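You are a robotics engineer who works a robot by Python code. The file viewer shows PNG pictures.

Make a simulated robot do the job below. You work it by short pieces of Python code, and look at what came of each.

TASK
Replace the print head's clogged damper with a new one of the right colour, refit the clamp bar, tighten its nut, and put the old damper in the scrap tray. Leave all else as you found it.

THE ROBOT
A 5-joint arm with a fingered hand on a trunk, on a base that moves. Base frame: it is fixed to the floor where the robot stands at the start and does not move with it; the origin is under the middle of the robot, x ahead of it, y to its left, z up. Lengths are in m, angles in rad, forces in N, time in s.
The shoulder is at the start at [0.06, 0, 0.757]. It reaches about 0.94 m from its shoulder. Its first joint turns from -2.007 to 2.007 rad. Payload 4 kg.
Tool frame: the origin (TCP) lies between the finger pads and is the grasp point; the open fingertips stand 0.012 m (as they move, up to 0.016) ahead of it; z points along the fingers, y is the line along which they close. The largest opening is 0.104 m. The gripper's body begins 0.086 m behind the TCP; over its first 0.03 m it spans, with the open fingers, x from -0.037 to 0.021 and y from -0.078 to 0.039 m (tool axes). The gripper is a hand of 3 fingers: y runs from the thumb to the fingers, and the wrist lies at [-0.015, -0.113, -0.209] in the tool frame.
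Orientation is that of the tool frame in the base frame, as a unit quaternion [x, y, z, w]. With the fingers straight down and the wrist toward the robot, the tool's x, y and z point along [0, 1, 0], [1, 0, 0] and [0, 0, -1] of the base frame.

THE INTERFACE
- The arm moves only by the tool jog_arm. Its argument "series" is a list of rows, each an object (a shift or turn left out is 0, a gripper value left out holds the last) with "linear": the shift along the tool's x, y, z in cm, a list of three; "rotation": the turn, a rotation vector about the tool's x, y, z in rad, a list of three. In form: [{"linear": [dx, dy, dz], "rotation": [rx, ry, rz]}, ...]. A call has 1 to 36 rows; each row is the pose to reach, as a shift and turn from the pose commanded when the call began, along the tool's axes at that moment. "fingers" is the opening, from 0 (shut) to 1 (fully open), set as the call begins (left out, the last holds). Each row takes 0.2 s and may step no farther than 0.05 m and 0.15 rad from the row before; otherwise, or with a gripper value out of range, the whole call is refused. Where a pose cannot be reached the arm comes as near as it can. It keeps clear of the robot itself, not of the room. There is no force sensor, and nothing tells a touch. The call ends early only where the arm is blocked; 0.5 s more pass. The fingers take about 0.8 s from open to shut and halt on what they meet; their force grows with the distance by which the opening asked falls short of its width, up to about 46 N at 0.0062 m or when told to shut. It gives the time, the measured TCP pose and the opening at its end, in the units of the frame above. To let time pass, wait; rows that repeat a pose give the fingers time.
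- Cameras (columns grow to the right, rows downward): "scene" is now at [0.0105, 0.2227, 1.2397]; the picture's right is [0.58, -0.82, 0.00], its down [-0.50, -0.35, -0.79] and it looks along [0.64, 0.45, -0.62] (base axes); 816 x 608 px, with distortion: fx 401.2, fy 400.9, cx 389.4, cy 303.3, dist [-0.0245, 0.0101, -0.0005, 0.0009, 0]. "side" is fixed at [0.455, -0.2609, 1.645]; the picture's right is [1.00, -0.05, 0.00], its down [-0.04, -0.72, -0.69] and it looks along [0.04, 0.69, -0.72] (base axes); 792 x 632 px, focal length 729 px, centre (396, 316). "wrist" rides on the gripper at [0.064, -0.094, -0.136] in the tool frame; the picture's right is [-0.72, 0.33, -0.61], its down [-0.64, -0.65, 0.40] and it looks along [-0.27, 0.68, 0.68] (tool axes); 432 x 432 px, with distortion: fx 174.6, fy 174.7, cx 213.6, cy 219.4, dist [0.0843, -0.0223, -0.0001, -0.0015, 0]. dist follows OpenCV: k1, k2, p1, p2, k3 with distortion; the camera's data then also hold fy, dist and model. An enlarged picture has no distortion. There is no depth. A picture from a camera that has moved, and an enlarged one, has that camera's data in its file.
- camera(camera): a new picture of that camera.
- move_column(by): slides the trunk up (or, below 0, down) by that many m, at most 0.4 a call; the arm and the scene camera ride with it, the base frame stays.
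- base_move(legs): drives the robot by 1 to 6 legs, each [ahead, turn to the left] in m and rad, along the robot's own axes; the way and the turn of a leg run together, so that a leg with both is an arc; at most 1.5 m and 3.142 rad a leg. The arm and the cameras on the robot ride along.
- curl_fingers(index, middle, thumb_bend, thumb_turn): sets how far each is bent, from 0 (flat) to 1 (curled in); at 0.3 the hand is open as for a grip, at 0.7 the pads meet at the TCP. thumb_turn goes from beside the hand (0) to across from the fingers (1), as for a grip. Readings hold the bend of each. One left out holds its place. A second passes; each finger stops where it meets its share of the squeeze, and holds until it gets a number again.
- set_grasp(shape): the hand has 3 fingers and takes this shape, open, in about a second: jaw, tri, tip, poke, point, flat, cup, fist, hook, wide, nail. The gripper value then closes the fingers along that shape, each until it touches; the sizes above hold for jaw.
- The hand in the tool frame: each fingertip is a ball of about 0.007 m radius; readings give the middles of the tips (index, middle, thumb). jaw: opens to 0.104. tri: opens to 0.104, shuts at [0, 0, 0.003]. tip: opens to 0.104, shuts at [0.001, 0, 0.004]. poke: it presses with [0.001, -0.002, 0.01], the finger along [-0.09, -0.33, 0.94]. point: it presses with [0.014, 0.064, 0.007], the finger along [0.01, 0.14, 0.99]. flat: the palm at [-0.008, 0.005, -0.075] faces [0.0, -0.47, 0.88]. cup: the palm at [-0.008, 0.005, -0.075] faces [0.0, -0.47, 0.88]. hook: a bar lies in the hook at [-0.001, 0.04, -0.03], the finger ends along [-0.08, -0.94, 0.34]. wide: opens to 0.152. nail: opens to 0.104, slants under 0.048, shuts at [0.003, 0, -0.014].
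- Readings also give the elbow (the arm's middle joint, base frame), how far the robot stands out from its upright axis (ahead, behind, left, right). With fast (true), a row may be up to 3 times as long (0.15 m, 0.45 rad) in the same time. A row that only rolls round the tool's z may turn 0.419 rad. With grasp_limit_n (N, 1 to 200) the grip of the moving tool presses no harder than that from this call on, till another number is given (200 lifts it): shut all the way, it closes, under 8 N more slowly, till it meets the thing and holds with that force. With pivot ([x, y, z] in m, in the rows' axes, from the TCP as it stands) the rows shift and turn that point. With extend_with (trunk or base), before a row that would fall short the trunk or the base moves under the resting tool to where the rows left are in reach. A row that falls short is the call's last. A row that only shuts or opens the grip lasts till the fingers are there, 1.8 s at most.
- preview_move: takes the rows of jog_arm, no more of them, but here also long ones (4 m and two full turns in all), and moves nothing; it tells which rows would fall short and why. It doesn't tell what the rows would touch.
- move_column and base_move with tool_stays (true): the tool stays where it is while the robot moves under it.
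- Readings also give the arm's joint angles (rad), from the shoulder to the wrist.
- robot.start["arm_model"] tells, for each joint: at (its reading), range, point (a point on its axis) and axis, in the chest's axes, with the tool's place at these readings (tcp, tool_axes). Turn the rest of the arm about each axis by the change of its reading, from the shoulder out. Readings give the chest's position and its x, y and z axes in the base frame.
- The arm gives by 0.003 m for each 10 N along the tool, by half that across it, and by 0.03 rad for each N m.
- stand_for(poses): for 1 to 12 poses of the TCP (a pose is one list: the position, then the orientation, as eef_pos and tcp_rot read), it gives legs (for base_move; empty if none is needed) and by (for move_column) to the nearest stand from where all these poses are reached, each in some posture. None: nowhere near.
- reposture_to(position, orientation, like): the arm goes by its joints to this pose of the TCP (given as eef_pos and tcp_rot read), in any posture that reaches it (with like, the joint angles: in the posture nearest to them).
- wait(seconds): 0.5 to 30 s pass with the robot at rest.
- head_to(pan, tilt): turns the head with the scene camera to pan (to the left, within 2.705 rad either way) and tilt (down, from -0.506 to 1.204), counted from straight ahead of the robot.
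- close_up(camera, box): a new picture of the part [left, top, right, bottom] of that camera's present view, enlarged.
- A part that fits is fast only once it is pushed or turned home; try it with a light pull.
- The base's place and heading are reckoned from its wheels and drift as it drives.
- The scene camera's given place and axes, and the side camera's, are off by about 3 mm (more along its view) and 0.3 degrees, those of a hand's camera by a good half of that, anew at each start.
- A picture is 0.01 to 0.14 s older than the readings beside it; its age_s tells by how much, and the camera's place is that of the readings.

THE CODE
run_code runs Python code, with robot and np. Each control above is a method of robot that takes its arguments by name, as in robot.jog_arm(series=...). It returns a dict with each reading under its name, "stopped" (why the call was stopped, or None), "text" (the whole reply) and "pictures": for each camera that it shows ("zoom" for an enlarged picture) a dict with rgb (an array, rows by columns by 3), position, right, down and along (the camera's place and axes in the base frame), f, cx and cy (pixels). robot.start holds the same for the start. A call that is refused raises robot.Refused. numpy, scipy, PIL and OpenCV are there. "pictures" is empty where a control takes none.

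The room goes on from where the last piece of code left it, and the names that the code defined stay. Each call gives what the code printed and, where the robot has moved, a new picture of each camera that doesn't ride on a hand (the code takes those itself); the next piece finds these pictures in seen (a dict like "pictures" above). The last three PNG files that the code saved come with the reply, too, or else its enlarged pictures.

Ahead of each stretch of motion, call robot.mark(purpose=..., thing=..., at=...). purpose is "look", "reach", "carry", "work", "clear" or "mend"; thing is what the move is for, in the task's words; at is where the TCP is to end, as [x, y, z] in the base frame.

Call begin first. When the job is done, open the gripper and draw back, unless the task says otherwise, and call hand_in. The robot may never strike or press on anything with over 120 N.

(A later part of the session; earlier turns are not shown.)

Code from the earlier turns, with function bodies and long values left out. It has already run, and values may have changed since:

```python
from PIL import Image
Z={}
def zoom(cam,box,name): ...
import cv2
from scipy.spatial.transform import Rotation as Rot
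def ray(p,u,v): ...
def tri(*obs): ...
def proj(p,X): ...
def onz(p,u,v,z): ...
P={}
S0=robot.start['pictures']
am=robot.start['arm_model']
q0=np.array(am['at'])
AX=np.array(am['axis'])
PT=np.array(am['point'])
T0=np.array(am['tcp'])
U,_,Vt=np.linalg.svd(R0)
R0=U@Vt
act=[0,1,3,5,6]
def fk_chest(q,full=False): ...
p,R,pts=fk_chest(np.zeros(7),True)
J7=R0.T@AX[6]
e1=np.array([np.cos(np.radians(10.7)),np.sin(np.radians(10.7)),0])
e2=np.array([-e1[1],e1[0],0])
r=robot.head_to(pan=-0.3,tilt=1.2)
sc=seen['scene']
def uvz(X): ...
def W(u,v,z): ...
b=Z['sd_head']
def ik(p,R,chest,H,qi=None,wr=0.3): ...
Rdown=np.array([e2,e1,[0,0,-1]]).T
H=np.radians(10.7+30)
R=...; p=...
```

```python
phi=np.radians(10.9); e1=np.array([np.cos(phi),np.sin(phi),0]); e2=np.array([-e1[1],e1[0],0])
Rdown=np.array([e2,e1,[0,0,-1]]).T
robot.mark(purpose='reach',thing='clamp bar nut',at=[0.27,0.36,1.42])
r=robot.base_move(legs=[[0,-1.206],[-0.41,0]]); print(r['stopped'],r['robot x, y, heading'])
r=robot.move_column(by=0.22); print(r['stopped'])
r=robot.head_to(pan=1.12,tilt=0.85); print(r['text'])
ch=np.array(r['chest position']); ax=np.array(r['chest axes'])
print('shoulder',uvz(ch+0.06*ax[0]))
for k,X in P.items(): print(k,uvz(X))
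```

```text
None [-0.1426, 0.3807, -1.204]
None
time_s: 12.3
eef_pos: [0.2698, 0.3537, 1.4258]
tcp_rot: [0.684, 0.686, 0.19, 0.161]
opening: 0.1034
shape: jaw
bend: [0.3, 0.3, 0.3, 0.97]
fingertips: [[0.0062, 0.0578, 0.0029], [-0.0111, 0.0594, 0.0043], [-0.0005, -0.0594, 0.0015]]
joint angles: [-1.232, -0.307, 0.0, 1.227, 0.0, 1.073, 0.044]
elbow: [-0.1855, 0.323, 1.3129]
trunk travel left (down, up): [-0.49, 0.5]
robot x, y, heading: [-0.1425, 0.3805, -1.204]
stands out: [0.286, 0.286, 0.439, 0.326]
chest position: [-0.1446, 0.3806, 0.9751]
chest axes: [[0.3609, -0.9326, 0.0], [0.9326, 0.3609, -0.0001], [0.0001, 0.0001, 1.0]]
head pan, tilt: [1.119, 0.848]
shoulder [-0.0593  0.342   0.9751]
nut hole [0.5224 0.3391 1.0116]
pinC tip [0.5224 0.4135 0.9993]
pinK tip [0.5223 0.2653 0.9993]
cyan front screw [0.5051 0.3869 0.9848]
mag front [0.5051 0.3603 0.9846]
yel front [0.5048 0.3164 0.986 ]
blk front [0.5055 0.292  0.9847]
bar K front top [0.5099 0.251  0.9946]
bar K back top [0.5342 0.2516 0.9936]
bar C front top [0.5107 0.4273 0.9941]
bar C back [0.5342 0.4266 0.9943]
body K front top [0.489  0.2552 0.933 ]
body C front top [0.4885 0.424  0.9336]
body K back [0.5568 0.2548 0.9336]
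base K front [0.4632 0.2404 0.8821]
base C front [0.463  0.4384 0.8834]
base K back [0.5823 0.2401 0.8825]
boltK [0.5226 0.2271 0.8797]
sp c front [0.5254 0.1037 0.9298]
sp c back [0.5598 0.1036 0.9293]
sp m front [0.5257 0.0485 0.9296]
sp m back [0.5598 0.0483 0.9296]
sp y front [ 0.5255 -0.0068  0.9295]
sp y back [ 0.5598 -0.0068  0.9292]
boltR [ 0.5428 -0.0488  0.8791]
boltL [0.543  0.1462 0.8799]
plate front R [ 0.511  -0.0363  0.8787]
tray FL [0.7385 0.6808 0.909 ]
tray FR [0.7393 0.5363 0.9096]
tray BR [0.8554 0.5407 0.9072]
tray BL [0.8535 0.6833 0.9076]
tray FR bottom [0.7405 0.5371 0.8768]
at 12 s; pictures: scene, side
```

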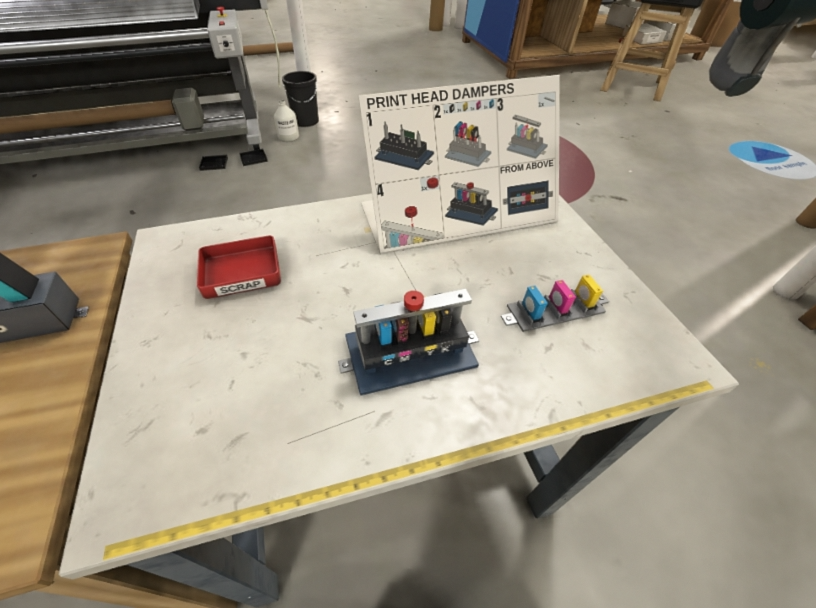

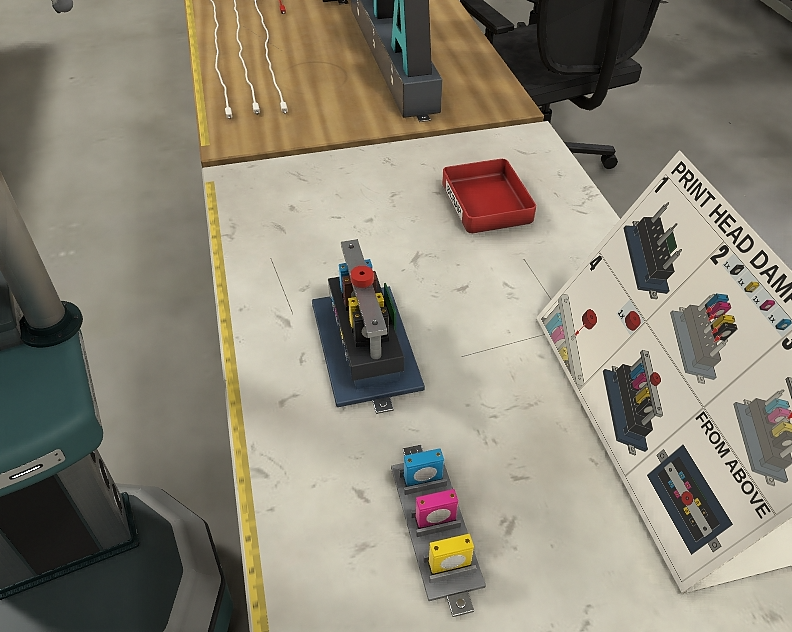

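```python
zoom('scene',[338,284,486,394],'B_head')
zoom('side',[296,232,436,344],'sd_ref1')
zoom('scene',[490,255,626,356],'B_sp')
print({k:v for k,v in Z['B_head'].items() if k!='rgb'})
```

```text
{'position': array([0.0736, 0.4929, 1.4428]), 'right': array([-0.0822, -0.9966,  0.0001]), 'down': array([-0.7481,  0.0616, -0.6608]), 'along': array([ 0.6585, -0.0543, -0.7506]), 'f': 2202.9, 'cx': 283.5, 'cy': 106.0, 'age_s': 0.03}
at 12 s; pictures: B_head.png, sd_ref1.png, B_sp.png
```

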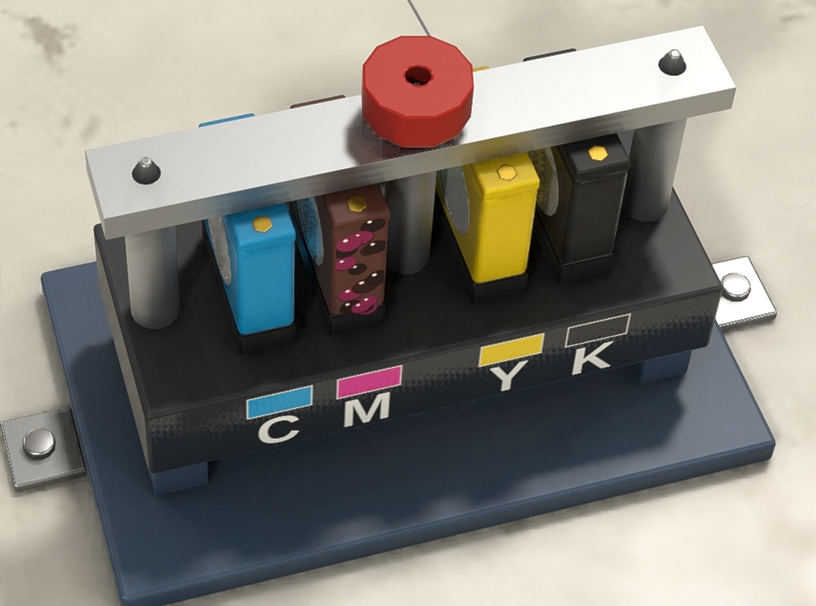

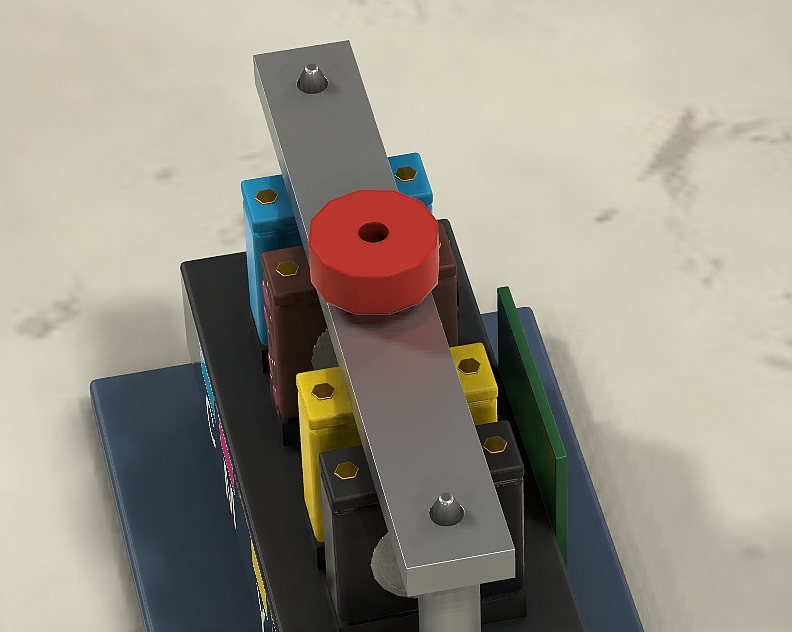

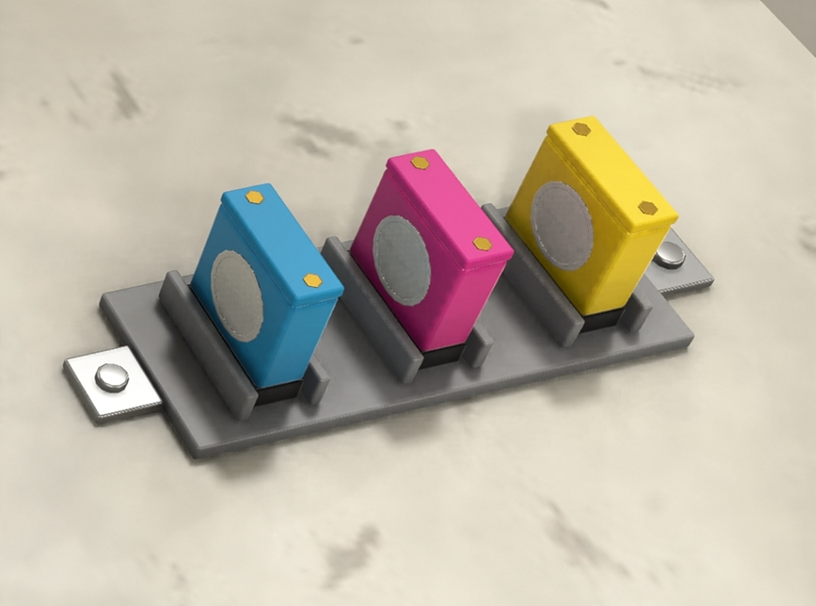

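```python
from scipy.optimize import least_squares, brentq
from scipy.spatial.transform import Slerp
J7=J7/np.linalg.norm(J7); J7P=R0.T@(PT[6]-T0)
ST={}
def upd(r,cmd=None):
    ST['r']=r; ST['p']=np.array(r['eef_pos']); ST['R']=Rot.from_quat(r['tcp_rot']).as_matrix()
    ST['ch']=np.array(r['chest position']); ST['ax']=np.array(r['chest axes'])
    ST['sh']=ST['ch']+0.06*ST['ax'][0]
    if cmd is not None: ST['cp'],ST['cR']=cmd
upd(r); ST['cp'],ST['cR']=ST['p'].copy(),ST['R'].copy()
print(r['eef_pos'],r['tcp_rot'],r['joint angles'])
def Rax(a,t): return Rot.from_rotvec(np.array(a,float)/np.linalg.norm(a)*t).as_matrix()
EZ=np.array([0,0,1.])
def plane_err(p,R):
    # signed misfit: roll axis must meet the first joint's axis
    a=R@J7; w=p+R@J7P-0.07*a-ST['sh']; n=np.cross(EZ,w); n/=np.linalg.norm(n)
    return a@n
def R_pr(p,tilt=0.,roll=0.):
    # tilt>0 brings the roll axis nearer to vertical; roll about the roll axis
    def mk(az):
        a=np.array([np.cos(az),np.sin(az),0]); b=np.cross(EZ,a)
        return Rax(b,tilt)@np.array([b,a,-EZ]).T@Rax(J7,roll),b
    d=p-ST['sh']; az0=np.arctan2(d[1],d[0])
    f=lambda az:(p+mk(az)[0]@J7P-ST['sh'])@mk(az)[1]
    return mk(brentq(f,az0-0.4,az0+0.4))[0]
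def pr_of(p,R):
    a=R@J7; w=p+R@J7P-0.07*a-ST['sh']; w[2]=0; w/=np.linalg.norm(w); b=np.cross(EZ,w)
    tilt=np.arccos(J7[2])-np.arctan2(a@w,-a[2])
    Rr=(Rax(b,tilt)@np.array([b,w,-EZ]).T).T@R
    return tilt,Rot.from_matrix(Rr).as_rotvec()@J7
def R_line(p,Rn,axis):
    # nearest reachable attitude to Rn by turning about the (world) pinch line
    t=brentq(lambda t:plane_err(p,Rax(axis,t)@Rn),-1.0,1.0); return Rax(axis,t)@Rn,t
def joints(p,R):
    H=np.arctan2(ST['ax'][0][1],ST['ax'][0][0]); q,e=ik(p,R,ST['ch'],H); return np.degrees(q).round(1),round(e,4)
def rows_of(poses):
    return [{'linear':(100*ST['cR'].T@(p-ST['cp'])).tolist(),'rotation':Rot.from_matrix(ST['cR'].T@R).as_rotvec().tolist()} for p,R in poses]
def rep(r=None):
    r=r or ST['r']
    print('t',r['time_s'],'stop',r['stopped'],'uvz',uvz(ST['p']),'err mm',(1000*uvz(ST['p']-ST['cp'])).round(1),'rot err',np.degrees(uvz(Rot.from_matrix(ST['R']@ST['cR'].T).as_rotvec())).round(2),'open',r['opening'],'bend',r['bend'],'\n   tips',r['fingertips'],'q',r['joint angles'],'chz',r['chest position'][2])
def go(poses,quiet=False,**kw):
    r=robot.jog_arm(series=rows_of(poses),**kw); upd(r,poses[-1])
    if r['stopped']: print('STOPPED',r['text'])
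    if not quiet: rep()
    return r
def path(ways,vmax=0.035,wmax=0.11,blend=0.03,nmin=2):
    # ways: list of (p,tilt,roll); smooth path from the commanded pose with rounded corners
    t0,r0=pr_of(ST['cp'],ST['cR']); X=[np.r_[ST['cp'],t0,r0]]+[np.r_[p,t,ro] for p,t,ro in ways]
    L=lambda d:max(np.linalg.norm(d[:3])/vmax,np.linalg.norm(d[3:])/wmax)
    pts=[X[0]]
    for i in range(1,len(X)-1):
        a,b,c=X[i-1],X[i],X[i+1]
        fa=min(0.5,blend/max(1e-6,np.linalg.norm((b-a)[:3]))); fc=min(0.5,blend/max(1e-6,np.linalg.norm((c-b)[:3])))
        A=b+(a-b)*fa; C=b+(c-b)*fc
        pts+=[(1-s)**2*A+2*s*(1-s)*b+s*s*C for s in np.linspace(0,1,9)]
    pts.append(X[-1]); pts=np.array(pts)
    s=np.r_[0,np.cumsum([L(d) for d in np.diff(pts,axis=0)])]
    n=max(nmin,int(np.ceil(s[-1]*1.25))); t=np.arange(1,n+1)/n
    tt=np.linspace(0,1,201); v=np.minimum(1,np.minimum(tt/0.18,(1-tt)/0.25)+0.05); c=np.r_[0,np.cumsum((v[1:]+v[:-1])/2)]; c/=c[-1]
    ss=np.interp(t,tt,c)*s[-1]
    out=np.array([np.interp(ss,s,pts[:,k]) for k in range(5)]).T
    return [(x[:3],R_pr(x[:3],x[3],x[4])) for x in out]
print(pr_of(ST['cp'],ST['cR']),plane_err(ST['cp'],ST['cR']))
a,b=Z['B_head'],Z['sd_ref1']
for k,(s,t) in {'nut':((418,75),(373,232)),'pinC':((145,161),(311,68)),'pinK':((674,54),(446,497)),'C':((262,225),(266,197)),'M':((357,204),(287,269)),'Y':((507,173),(323,391)),'K':((598,153),(346,471))}.items():
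    X,e=tri((a,*s),(b,*t)); print(k,uvz(X),e)
ps=path([(W(.515,.339,1.085),np.radians(20),0)])
print(len(ps),joints(*ps[-1]))
print(robot.preview_move(series=rows_of(ps))['text'])
```

```text
[0.2698, 0.3537, 1.4258] [0.684, 0.686, 0.19, 0.161] [-1.232, -0.307, 0.0, 1.227, 0.0, 1.073, 0.044]
(np.float64(-0.5022125125345634), np.float64(0.0439054804653459)) -0.0024815212491531213
nut [0.5231 0.332  1.0173] [0.0033, 0.0033]
pinC [0.5234 0.4051 1.0055] [0.0035, 0.0035]
pinK [0.523  0.2591 1.0046] [0.003, 0.003]
C [0.5064 0.3786 0.9907] [0.0034, 0.0034]
M [0.5064 0.3528 0.9908] [0.0034, 0.0034]
Y [0.5063 0.3114 0.9905] [0.0032, 0.0032]
K [0.5062 0.2856 0.9904] [0.0033, 0.0033]
14 (array([-77.9,  27.1,  59.3,  76.7,   0. ]), np.float64(0.0))
every row is in reach
fingertips at the last pose, as now bent (base frame): [[0.493, 0.445, 1.063], [0.497, 0.428, 1.062], [0.386, 0.421, 1.104]]
at 12 s; pictures: scene, side
```

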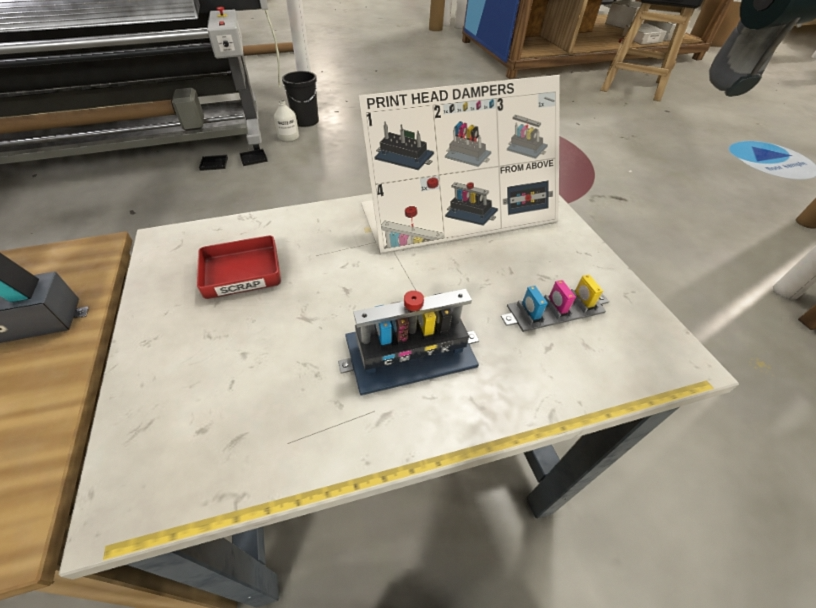

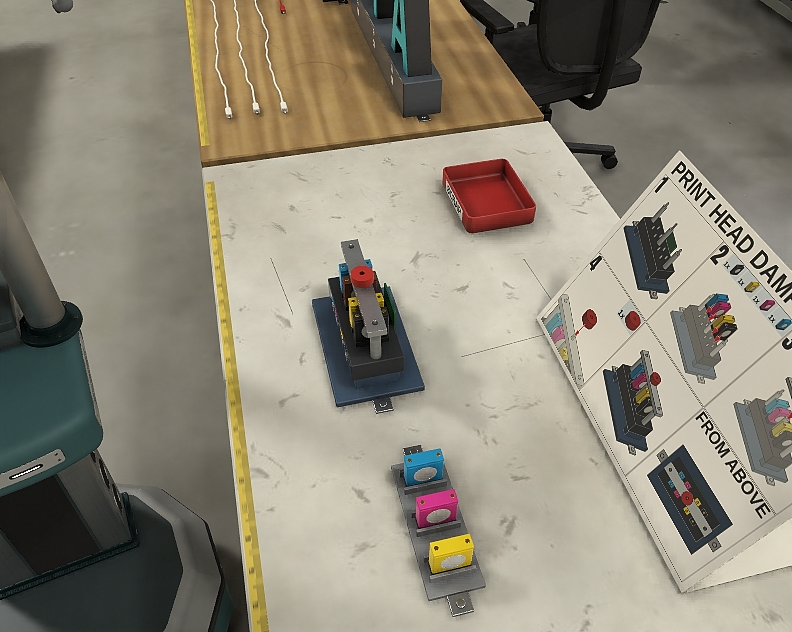

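```python
robot.mark(purpose='reach',thing='clamp bar nut',at=W(.515,.339,1.085).tolist())
r=go(ps,fingers=0.45)
def wz(X,half,name,cam='wrist'):
    p=robot.camera(camera=cam)['pictures'][cam]; Z[name+'_full']=p
    c=proj(p,X); h,w=p['rgb'].shape[:2]; hx=half; hy=half*h/w
    cx=min(max(c[0],hx),w-hx); cy=min(max(c[1],hy),h-hy)
    return zoom(cam,[int(round(cx-hx)),int(round(cy-hy)),int(round(cx+hx)),int(round(cy+hy))],name)
wz(W(.52,.339,1.03),85,'w1')
wz(W(.52,.339,1.05),90,'s1','side')
wz(W(.52,.339,1.05),80,'c1','scene');
```

```text
t 15.4 stop None uvz [0.5153 0.3386 1.0856] err mm [ 0.3 -0.4  0.6] rot err [ 0.01  0.02 -0.2 ] open 0.0461 bend [0.52, 0.53, 0.52, 1.0] 
   tips [[0.0063, 0.0304, 0.0034], [-0.0104, 0.0297, 0.0039], [-0.001, -0.0315, 0.0035]] q [-1.36, 0.471, 0.0, 1.035, 0.0, 1.339, 0.002] chz 0.9751
at 15 s; pictures: scene, side, w1.png, s1.png, c1.png
```

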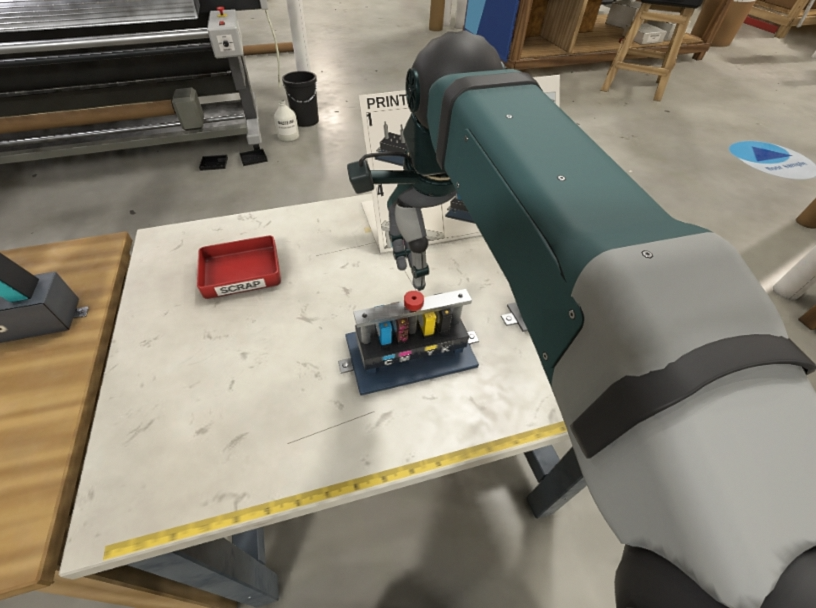

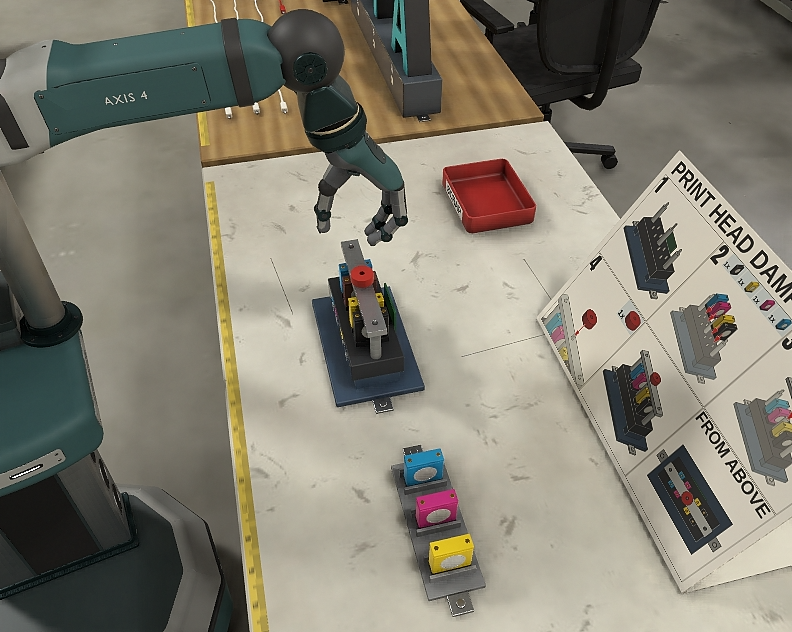

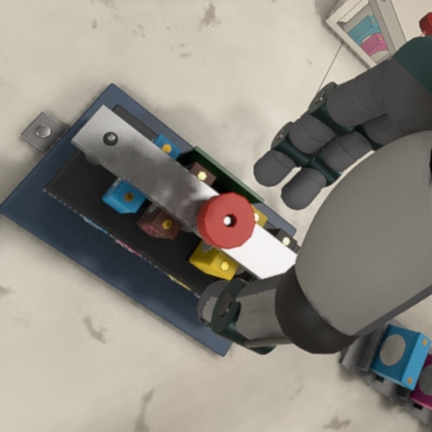

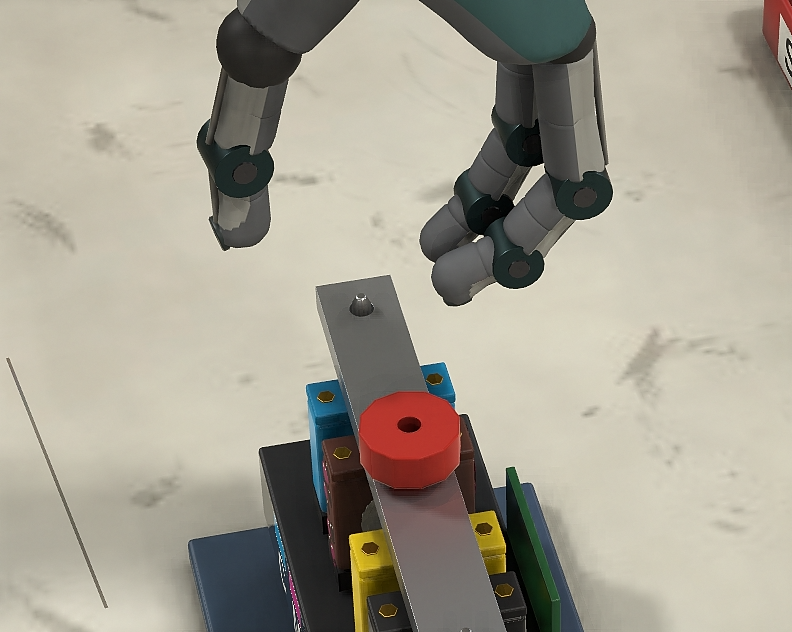

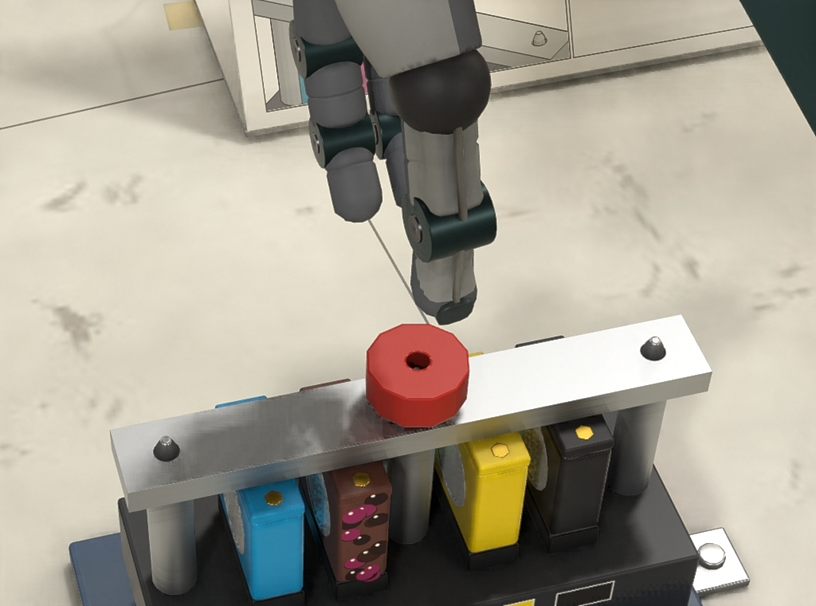

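```python
def tipsW():
    return [ST['p']+ST['R']@np.array(t) for t in ST['r']['fingertips']]
def draw(name,pts,out=None,scale=1,circ=None):
    p=Z[name]; im=np.ascontiguousarray(p['rgb']).copy()
    if scale!=1: im=cv2.resize(im,None,fx=scale,fy=scale,interpolation=cv2.INTER_CUBIC)
    for X in pts:
        c=(proj(p,X)+0.5)*scale-0.5; cv2.drawMarker(im,(int(round(c[0])),int(round(c[1]))),(0,255,0),cv2.MARKER_CROSS,9,1)
        if circ:
            rr=circ*p['f']/((X-p['position'])@p['along'])*scale; cv2.circle(im,(int(round(c[0])),int(round(c[1]))),int(round(rr)),(0,255,0),1)
    Image.fromarray(im).save((out or name+'_d')+'.png')
T=tipsW(); print([uvz(t) for t in T])
for n in ('w1','s1','c1'):
    print(n,[proj(Z[n],t).round(1) for t in T]); draw(n,T,circ=0.007,scale=2 if n=='w1' else 1)
ST1=dict(ST)
```

```text
[array([0.5429, 0.3439, 1.072 ]), array([0.5415, 0.3272, 1.0718]), array([0.4845, 0.3386, 1.0931])]
w1 [array([267.9, 167.8]), array([294.3, 193.2]), array([221.1, 307.9])]
s1 [array([470.1, 232.4]), array([478.6, 271.1]), array([263.2, 217. ])]
c1 [array([368.3, 187.5]), array([429.6, 180.1]), array([462.9, 279.5])]
at 15 s; pictures: w1_d.png, s1_d.png, c1_d.png
```

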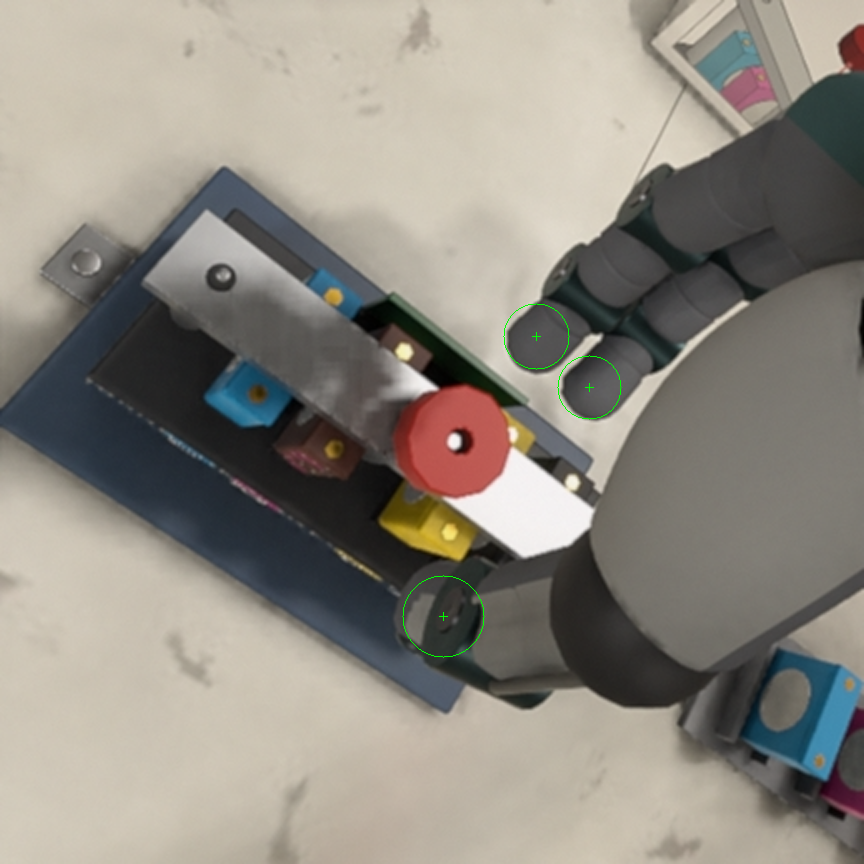

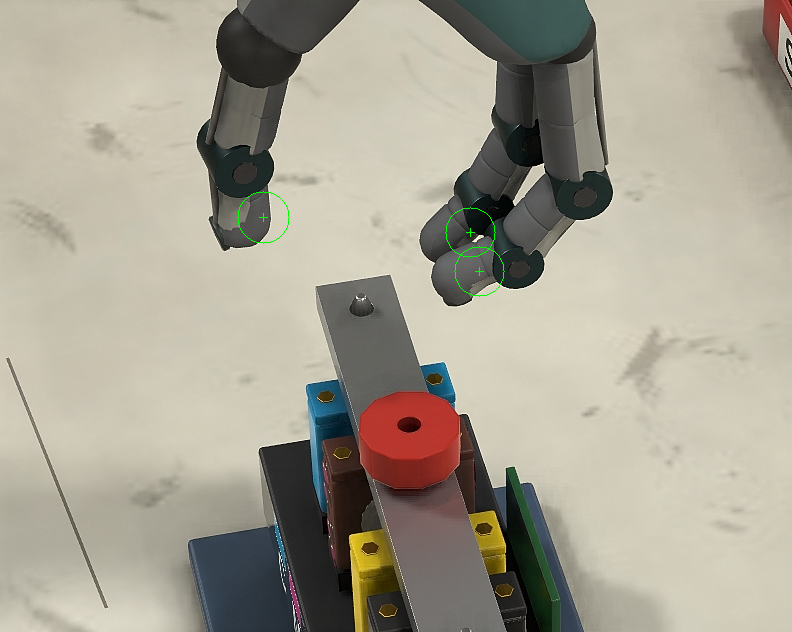

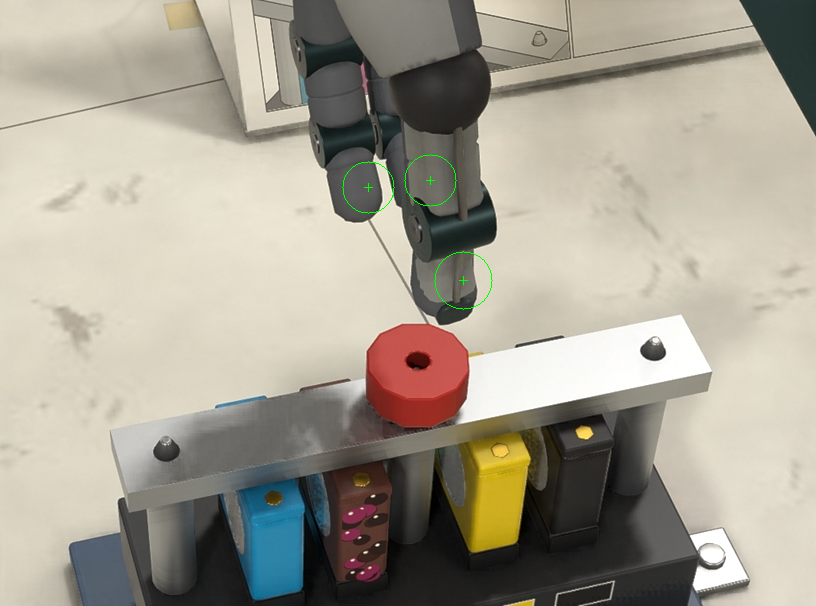

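```python
def wzs(X,half,name,cam='wrist',scale=2):
    p=wz(X,half,name,cam); im=cv2.resize(p['rgb'],None,fx=scale,fy=scale,interpolation=cv2.INTER_CUBIC); Image.fromarray(im).save(name+'.png'); return p
Xn=onz(Z['w1'],228,220,1.012); print(uvz(Xn))
wzs(Xn+0.01*e1,36,'w1a'); wzs(W(.52,.40,0.99),36,'w1b');
```

```text
[0.5281 0.3268 1.012 ]
at 15 s; pictures: w1a.png, w1b.png
```

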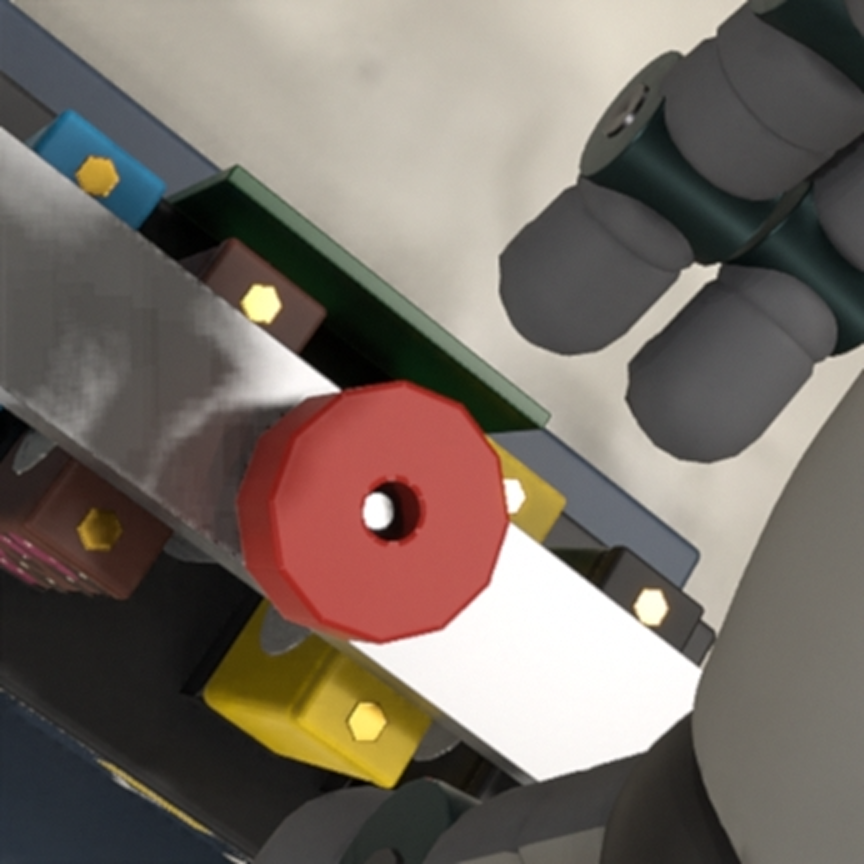

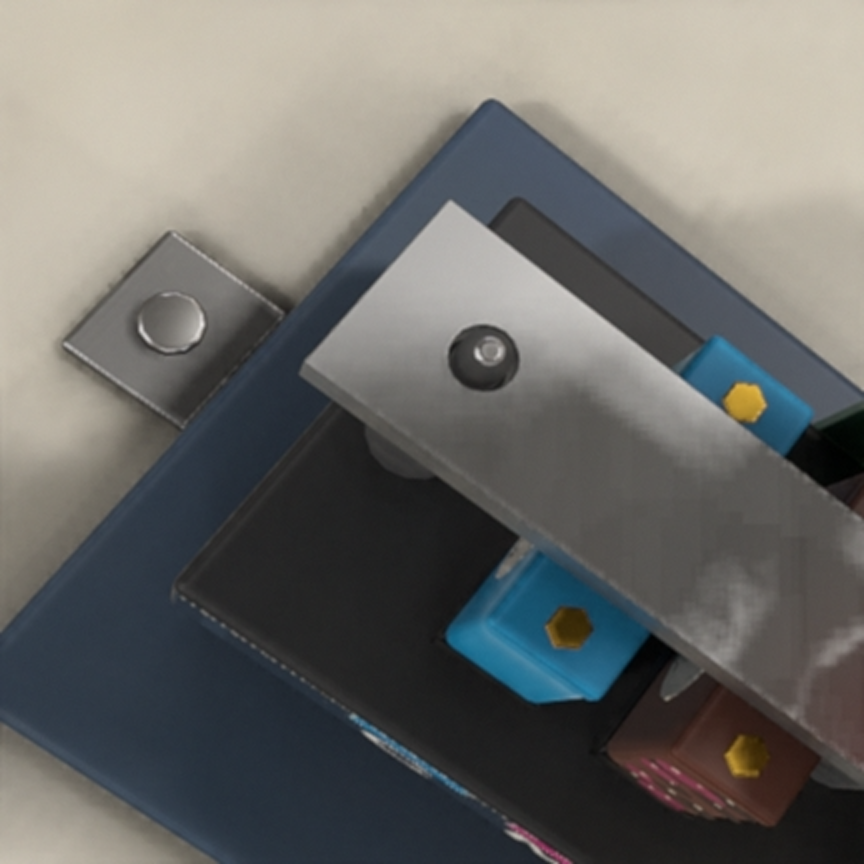

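```python
def h2(d): return {k:((u+.5)/2-.5,(v+.5)/2-.5) for k,(u,v) in d.items()}
OBS={
'sc_head':('scA',{'nut':(433,70),'pinC':(219,64),'pinK':(657,149),'Cf':(271,139),'Mf':(347,156),'Yf':(478,181),'Kf':(553,198),'barKf':(694,191),'barKb':(705,157),'barCf':(168,85),'barCb':(198,58),'bodyKf':(631,388),'bodyCf':(151,270),'bodyKb':(673,281),'baseKf':(633,568),'baseCf':(87,413),'baseKb':(700,371),'boltK':(705,477),'boltC':(126,327)}),
'sd_head':('side',{'bodyKf':(323,445),'bodyCf':(248,168),'bodyKb':(486,415),'baseKf':(274,563),'baseCf':(196,235),'baseKb':(552,509),'boltK':(421,565)}),
'sd_ref1':('side',{'nut':(373,232),'pinC':(311,68),'pinK':(446,497),'Cf':(266,197),'Mf':(287,269),'Yf':(323,391),'Kf':(346,471),'Cb':(406,174),'Yb':(469,366),'Kb':(495,445),'barCf':(254,55),'barCb':(349,41),'barKf':(407,568),'barKb':(514,548),'pcbC':(504,288),'pcbK':(561,457)}),
'B_head':('scB',{'nut':(418,75),'pinC':(145,161),'pinK':(674,54),'Cf':(262,225),'Mf':(357,204),'Yf':(507,173),'Kf':(598,153),'barCf':(104,218),'barCb':(86,150),'barKf':(735,87),'barKb':(701,26),'boltK':(735,284),'boltC':(38,441),'bodyCf':(146,415),'bodyKf':(720,288),'baseKf':(774,443)}),
'sc_sp':('scA',{'scf':(255,198),'scb':(253,139),'smf':(460,246),'smb':(448,181),'syf':(681,298),'syb':(657,229),'boltR':(745,424),'boltL':(64,251)}),
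'sd_sp':('side',{'scf':(294,84),'scb':(390,64),'smf':(337,223),'smb':(436,202),'syf':(383,376),'syb':(487,352),'boltR':(465,558),'boltL':(309,53)}),
'B_sp':('scB',{'scf':(313,281),'scb':(254,198),'smf':(482,244),'smb':(420,163),'syf':(647,208),'syb':(581,129),'boltR':(669,251),'boltL':(112,375)}),
'w1a':('wr',h2({'nut':(393,511),'Cb':(97,176),'Mb':(261,303),'Mf':(99,529),'Yf':(366,721),'Kb':(651,606),'ti':(570,286),'tm':(698,393),'pcbC':(233,171),'pcbK':(545,421)})),
'w1b':('wr',h2({'pinC':(490,348),'Cb':(745,402),'Cf':(568,627),'Mf':(746,755),'boltC':(171,322),'barCb':(450,200),'barCf':(306,362),'bodyCf':(176,590)})),
'w1':('wr',h2({'syb':(849,684),'syf':(819,760)}) and {'scb':(424.3,341.8),'scf':(409.3,379.8)}),
's1':('side',{'ti':(444,236),'tm':(456,277),'tt':(243,220)}),
'c1':('scB',{'ti':(356,197),'tt':(443,292)}),
}
def corr(p,x):
    q=dict(p); R=Rot.from_rotvec(x[3:]).as_matrix(); q['position']=p['position']+x[:3]
    for k in ('right','down','along'): q[k]=R@p[k]
    return q
names=sorted({k for _,d in OBS.values() for k in d}); cams=['scA','side','scB','wr']
fixed={'ti':T[0],'tm':T[1],'tt':T[2]}
X0={}
for k in names:
    o=[(Z[n],*d[k]) for n,(c,d) in OBS.items() if k in d]
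    X0[k]=fixed[k] if k in fixed else (tri(*o)[0] if k!='Mb' else onz(*o[0],0.985))
lev=[['Cf','Mf','Yf','Kf','Cb','Mb','Yb','Kb'],['barCf','barCb','barKf','barKb'],['pinC','pinK'],['scf','scb','smf','smb','syf','syb'],['boltK','boltC','boltR','boltL'],['bodyKf','bodyCf','bodyKb'],['baseKf','baseCf','baseKb'],['pcbC','pcbK']]
def unpack(x): return {c:x[6*i:6*i+6] for i,c in enumerate(cams)},{k:x[24+3*i:27+3*i] for i,k in enumerate(names)}
def res(x):
    C,X=unpack(x); out=[]
    for n,(c,d) in OBS.items():
        q=corr(Z[n],C[c])
        for k,uv in d.items(): out+=list((proj(q,X[k])-uv)/(2.5 if k in fixed or k[:4] in('body','base') or k[:3]=='pcb' else 1.0))
    for c,(a,b) in {'scA':(.008,.008),'side':(.008,.008),'scB':(.003,.005),'wr':(.0017,.004)}.items(): out+=list(C[c][:3]/a)+list(C[c][3:]/b)
    for k in fixed: out+=list((X[k]-fixed[k])/0.0005)
    for g in lev:
        z=np.array([X[k][2] for k in g]); out+=list((z-z.mean())/0.00015)
    return np.array(out)
s=least_squares(res,np.r_[np.zeros(24),np.concatenate([X0[k] for k in names])],loss='soft_l1',x_scale=0.001)
CC,LM=unpack(s.x); print(np.sqrt(np.mean(s.fun**2)),np.abs(s.fun).max())
for c in cams: print(c,(CC[c][:3]*1000).round(1),np.degrees(CC[c][3:]).round(2))
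d=LM['pinC']-LM['pinK']; print('phi',np.degrees(np.arctan2(-d[0],d[1])))
cen=(LM['pinC']+LM['pinK'])/2; print('centre',uvz(cen))
hv=d*[1,1,0]/np.linalg.norm(d[:2]); hu=np.cross(hv,EZ)
for k in names: print(k,uvz(LM[k]),(1000*np.array([(LM[k]-cen)@hu,(LM[k]-cen)@hv,LM[k][2]-cen[2]])).round(1))
```

```text
0.5535728953253776 5.895612157691062
scA [ 8.7 -5.   2.4] [-0.11 -0.1  -0.51]
side [ 1.2 -1.8 -2.2] [ 0.26 -0.15 -0.36]
scB [ 1.3 -2.3  1.9] [-0.15  0.06 -0.06]
wr [-0.5  0.6  0.7] [ 0.05 -0.06  0.18]
phi 10.329005550593358
centre [0.5275 0.3287 1.0063]
Cb [0.5448 0.375  0.992 ] [ 16.8  46.4 -14.3]
Cf [0.511  0.3755 0.9919] [-17.   46.6 -14.4]
Kb [0.544  0.2818 0.992 ] [ 16.9 -46.8 -14.3]
Kf [0.5102 0.282  0.992 ] [-16.9 -46.9 -14.3]
Mb [0.5446 0.3492 0.9919] [ 16.8  20.6 -14.3]
Mf [0.5108 0.3496 0.9919] [-17.   20.7 -14.4]
Yb [0.5442 0.3077 0.9919] [ 16.9 -20.8 -14.3]
Yf [0.5104 0.3078 0.992 ] [-16.9 -21.1 -14.3]
barCb [0.5402 0.4154 1.0012] [11.8 86.8 -5. ]
barCf [0.5166 0.4158 1.0012] [-11.8  86.9  -5. ]
barKb [0.5385 0.2418 1.0012] [ 11.8 -86.8  -5. ]
barKf [0.515  0.2416 1.0013] [-11.6 -87.3  -5. ]
baseCf [0.4697 0.4274 0.8914] [ -58.8   98.  -114.9]
baseKb [0.5857 0.23   0.8914] [  59.2  -98.2 -114.9]
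baseKf [0.4678 0.231  0.8914] [ -58.7  -98.3 -114.9]
bodyCf [0.4941 0.4125 0.9415] [-34.2  83.4 -64.7]
bodyKb [0.5607 0.2448 0.9415] [ 34.  -83.6 -64.7]
bodyKf [0.4928 0.2456 0.9415] [-33.9 -83.4 -64.8]
boltC [0.5284 0.4397 0.8889] [  -0.2  111.  -117.4]
boltK [0.5265 0.2176 0.8889] [   0.1 -111.1 -117.4]
boltL [0.5458 0.1374 0.8889] [  20.1 -191.2 -117.4]
boltR [ 0.544  -0.0551  0.8889] [  20.3 -383.6 -117.4]
nut [0.5274 0.3285 1.0185] [-0.1 -0.2 12.2]
pcbC [0.5642 0.3575 0.9663] [ 36.4  29.2 -40. ]
pcbK [0.5634 0.2989 0.9663] [ 36.2 -29.5 -40. ]
pinC [0.5283 0.4021 1.0063] [ 0.  73.3 -0. ]
pinK [0.5268 0.2554 1.0063] [ -0.  -73.3   0. ]
scb [0.562  0.0953 0.938 ] [  36.8 -233.1  -68.3]
scf [0.5282 0.0956 0.938 ] [   3.  -233.1  -68.3]
smb [0.5616 0.0407 0.938 ] [  36.9 -287.7  -68.3]
smf [0.5279 0.0411 0.938 ] [   3.2 -287.6  -68.3]
syb [ 0.5611 -0.0138  0.938 ] [  37.  -342.2  -68.3]
syf [ 0.5274 -0.0134  0.938 ] [   3.3 -342.1  -68.3]
ti [0.5424 0.3438 1.072 ] [14.7 15.2 65.7]
tm [0.5417 0.327  1.0718] [14.2 -1.6 65.5]
tt [0.4848 0.3393 1.0929] [-42.9  10.1  86.7]
at 15 s; pictures: none, as the robot has not moved
```

```python
def C(name,c): return corr(Z[name],CC[c])
def tool(X,S=None): S=S or ST; return S['R'].T@(X-S['p'])
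print('idx DIP cap',*(lambda X,e:(tool(X),e))(*tri((C('w1a','wr'),315,55),(C('c1','scB'),318,147))))
print('idx PIP cap',*(lambda X,e:(tool(X),e))(*tri((C('w1','wr'),324,93),(C('c1','scB'),299,57))))
def on_tool_x(p,u,v,x):
    o,d=ray(p,u,v); o=tool(o); d=ST['R'].T@d; return o+d*(x-o[0])/d[0]
s=C('s1','side')
for n,uv,xs in [('mDIP',(518,267),(-.018,-.02,-.022)),('mPIP',(585,195),(-.02,-.023,-.026)),('mMCP',(560,40),(-.016,-.02)),('iDIP',(490,210),(-.002,0.0)),('thIP',(245,173),(-.009,-.011)),('thMCP',(259,48),(0,.003))]:
    print(n,[on_tool_x(s,*uv,x) for x in xs])
print('th IP cap',*(lambda X,e:(tool(X),e))(*tri((C('w1','wr'),226,305),(C('c1','scB'),416,229))))
print('th MCP',*(lambda X,e:(tool(X),e))(*tri((s,259,46),(C('c1','scB'),440,88))))
```

```text
idx DIP cap [ 0.013   0.0405 -0.0076] [0.0001, 0.0001]
idx PIP cap [ 0.0132  0.0533 -0.0288] [0.0005, 0.0005]
mDIP [array([-0.018 ,  0.0431, -0.0079]), array([-0.02  ,  0.0422, -0.0094]), array([-0.022 ,  0.0412, -0.0108])]
mPIP [array([-0.02  ,  0.0522, -0.0362]), array([-0.023 ,  0.0507, -0.0383]), array([-0.026 ,  0.0492, -0.0403])]
mMCP [array([-0.016 ,  0.0297, -0.0799]), array([-0.02  ,  0.0279, -0.0824])]
iDIP [array([-0.002 ,  0.0361, -0.014 ]), array([ 0.    ,  0.037 , -0.0126])]
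thIP [array([-0.009 , -0.037 , -0.0185]), array([-0.011 , -0.0378, -0.0199])]
thMCP [array([ 0.    , -0.0415, -0.0517]), array([ 0.003 , -0.0404, -0.0498])]
th IP cap [ 0.0081 -0.0391 -0.0171] [0.0001, 0.0001]
th MCP [ 0.0014 -0.0411 -0.0513] [0.0, 0.0]
at 15 s; pictures: none, as the robot has not moved
```

```python
robot.mark(purpose='reach',thing='clamp bar nut',at=W(.5275,.3287,1.012).tolist())
r=robot.set_grasp(shape='tip'); upd(r); rep()
NUT=cen*[1,1,0]
def R_nut(c,psi,beta,off):
    # pinch line through c at yaw psi (from the radial), sloping down to the fingers by beta; off = pinch point in tool frame
    d=c-ST['sh']; az=np.arctan2(d[1],d[0])-0.026+psi
    a=np.array([np.cos(az),np.sin(az),0]); b=np.cross(EZ,a)
    Rn=Rax(b,beta)@np.array([b,a,-EZ]).T; y=Rn[:,1]
    t=brentq(lambda t:plane_err(c-Rax(y,t)@Rn@off,Rax(y,t)@Rn),-1.2,1.2)
    R=Rax(y,t)@Rn
    return c-R@off,R,t
for psi in (-42,-35,-20,0,20,35,42):
    p,R,t=R_nut(NUT+[0,0,1.012],np.radians(psi),np.radians(5),np.array([0,0,.004])); print(psi,round(np.degrees(t)),joints(p,R),np.degrees(pr_of(p,R)).round(1))
wz(W(.52,.339,1.06),90,'s2','side'); wzs(W(.52,.339,1.07),100,'w2');
```

```text
t 16.3 stop None uvz [0.5153 0.3388 1.0859] err mm [ 0.3 -0.2  0.9] rot err [ 0.01  0.02 -0.2 ] open 0.0993 bend [0.3, 0.9, 0.33, 0.98] 
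   tips [[-0.0002, 0.0583, 0.0021], [-0.0093, -0.0028, -0.0429], [-0.0003, -0.0594, 0.002]] q [-1.36, 0.469, 0.0, 1.038, 0.0, 1.337, 0.002] chz 0.9751
-42 34 (array([-74.6,   8.7, 106.3,  20.3,  52.8]), np.float64(0.0)) [-7.8 52.8]
-35 26 (array([-74.9,  11.2, 100.1,  28.9,  42.7]), np.float64(0.0)) [-2.8 42.7]
-20 13 (array([-75.6,  15.3,  91.5,  39. ,  23.5]), np.float64(0.0)) [ 2.9 23.5]
0 0 (array([-77. ,  17.9,  86.6,  43.5,   0. ]), np.float64(0.0)) [5. 0.]
20 -13 (array([-78.5,  17. ,  88.2,  40.8, -23.2]), np.float64(0.0)) [  2.9 -23.2]
35 -25 (array([-79.8,  13.7,  94.5,  32.5, -41.6]), np.float64(0.0)) [ -2.3 -41.6]
42 -33 (array([-80.4,  11.2,  99.8,  25.3, -51. ]), np.float64(0.0)) [ -6.8 -51. ]
at 16 s; pictures: scene, side, s2.png, w2.png
```

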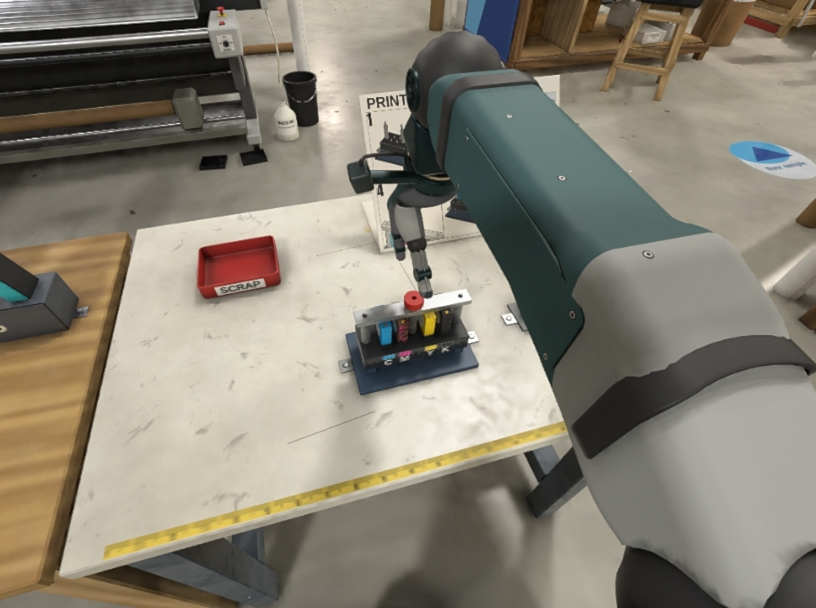

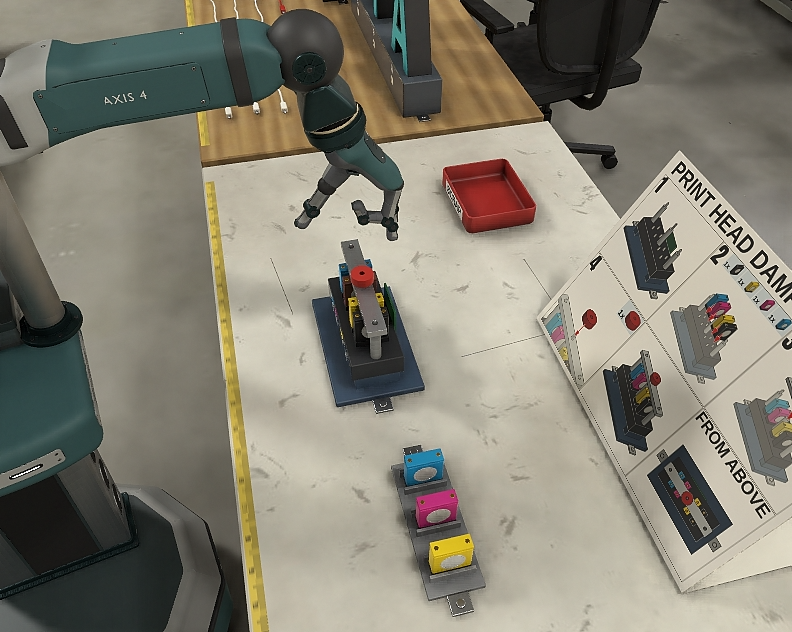

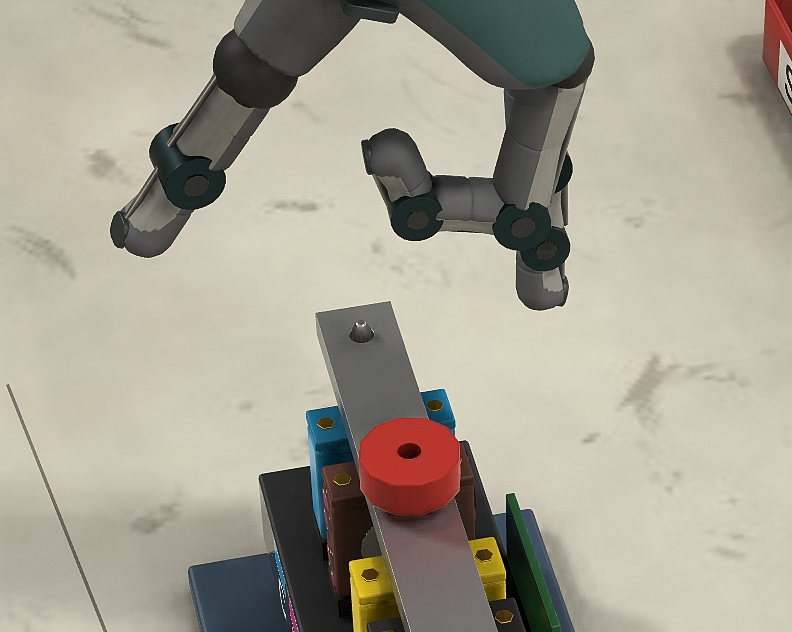

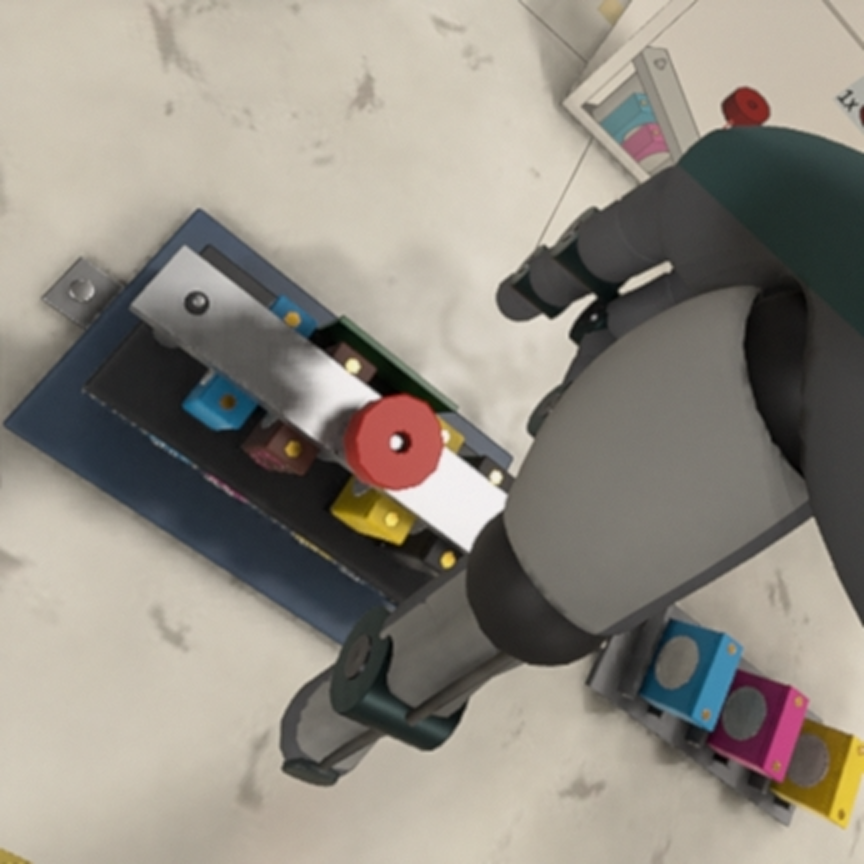

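```python
OFF=np.array([0,-0.0005,.0035]); BETA=np.radians(4)
p,R,t=R_nut(NUT+[0,0,1.012],np.radians(-36),BETA,OFF); tl,ro=pr_of(p,R)
ps=path([(p+[0,0,0.03],tl,ro),(p,tl,ro)],vmax=0.02,wmax=0.12,blend=0.012)
ps=ps[:-1]+[ps[-1]]
print(len(ps)); r=go(ps,fingers=0.43)
print([uvz(t) for t in tipsW()])
wzs(NUT+[0,0,1.012],50,'w3'); wz(NUT+[0,0,1.012],66,'s3','side'); wz(NUT+[0,0,1.012],68,'c3','scene');
```

```text
11
t 19.0 stop None uvz [0.5254 0.3264 1.0152] err mm [-1.7 -0.6  0.1] rot err [-0.14  0.38  0.1 ] open 0.0427 bend [0.52, 0.93, 0.53, 1.0] 
   tips [[-0.0002, 0.0281, 0.0037], [-0.0093, -0.0041, -0.0471], [-0.0004, -0.031, 0.0028]] q [-1.306, 0.183, 0.0, 1.777, 0.0, 0.461, 0.766] chz 0.9751
[array([0.548 , 0.3102, 1.0098]), array([0.5057, 0.304 , 1.053 ]), array([0.5017, 0.3466, 1.0148])]
at 19 s; pictures: scene, side, w3.png, s3.png, c3.png
```

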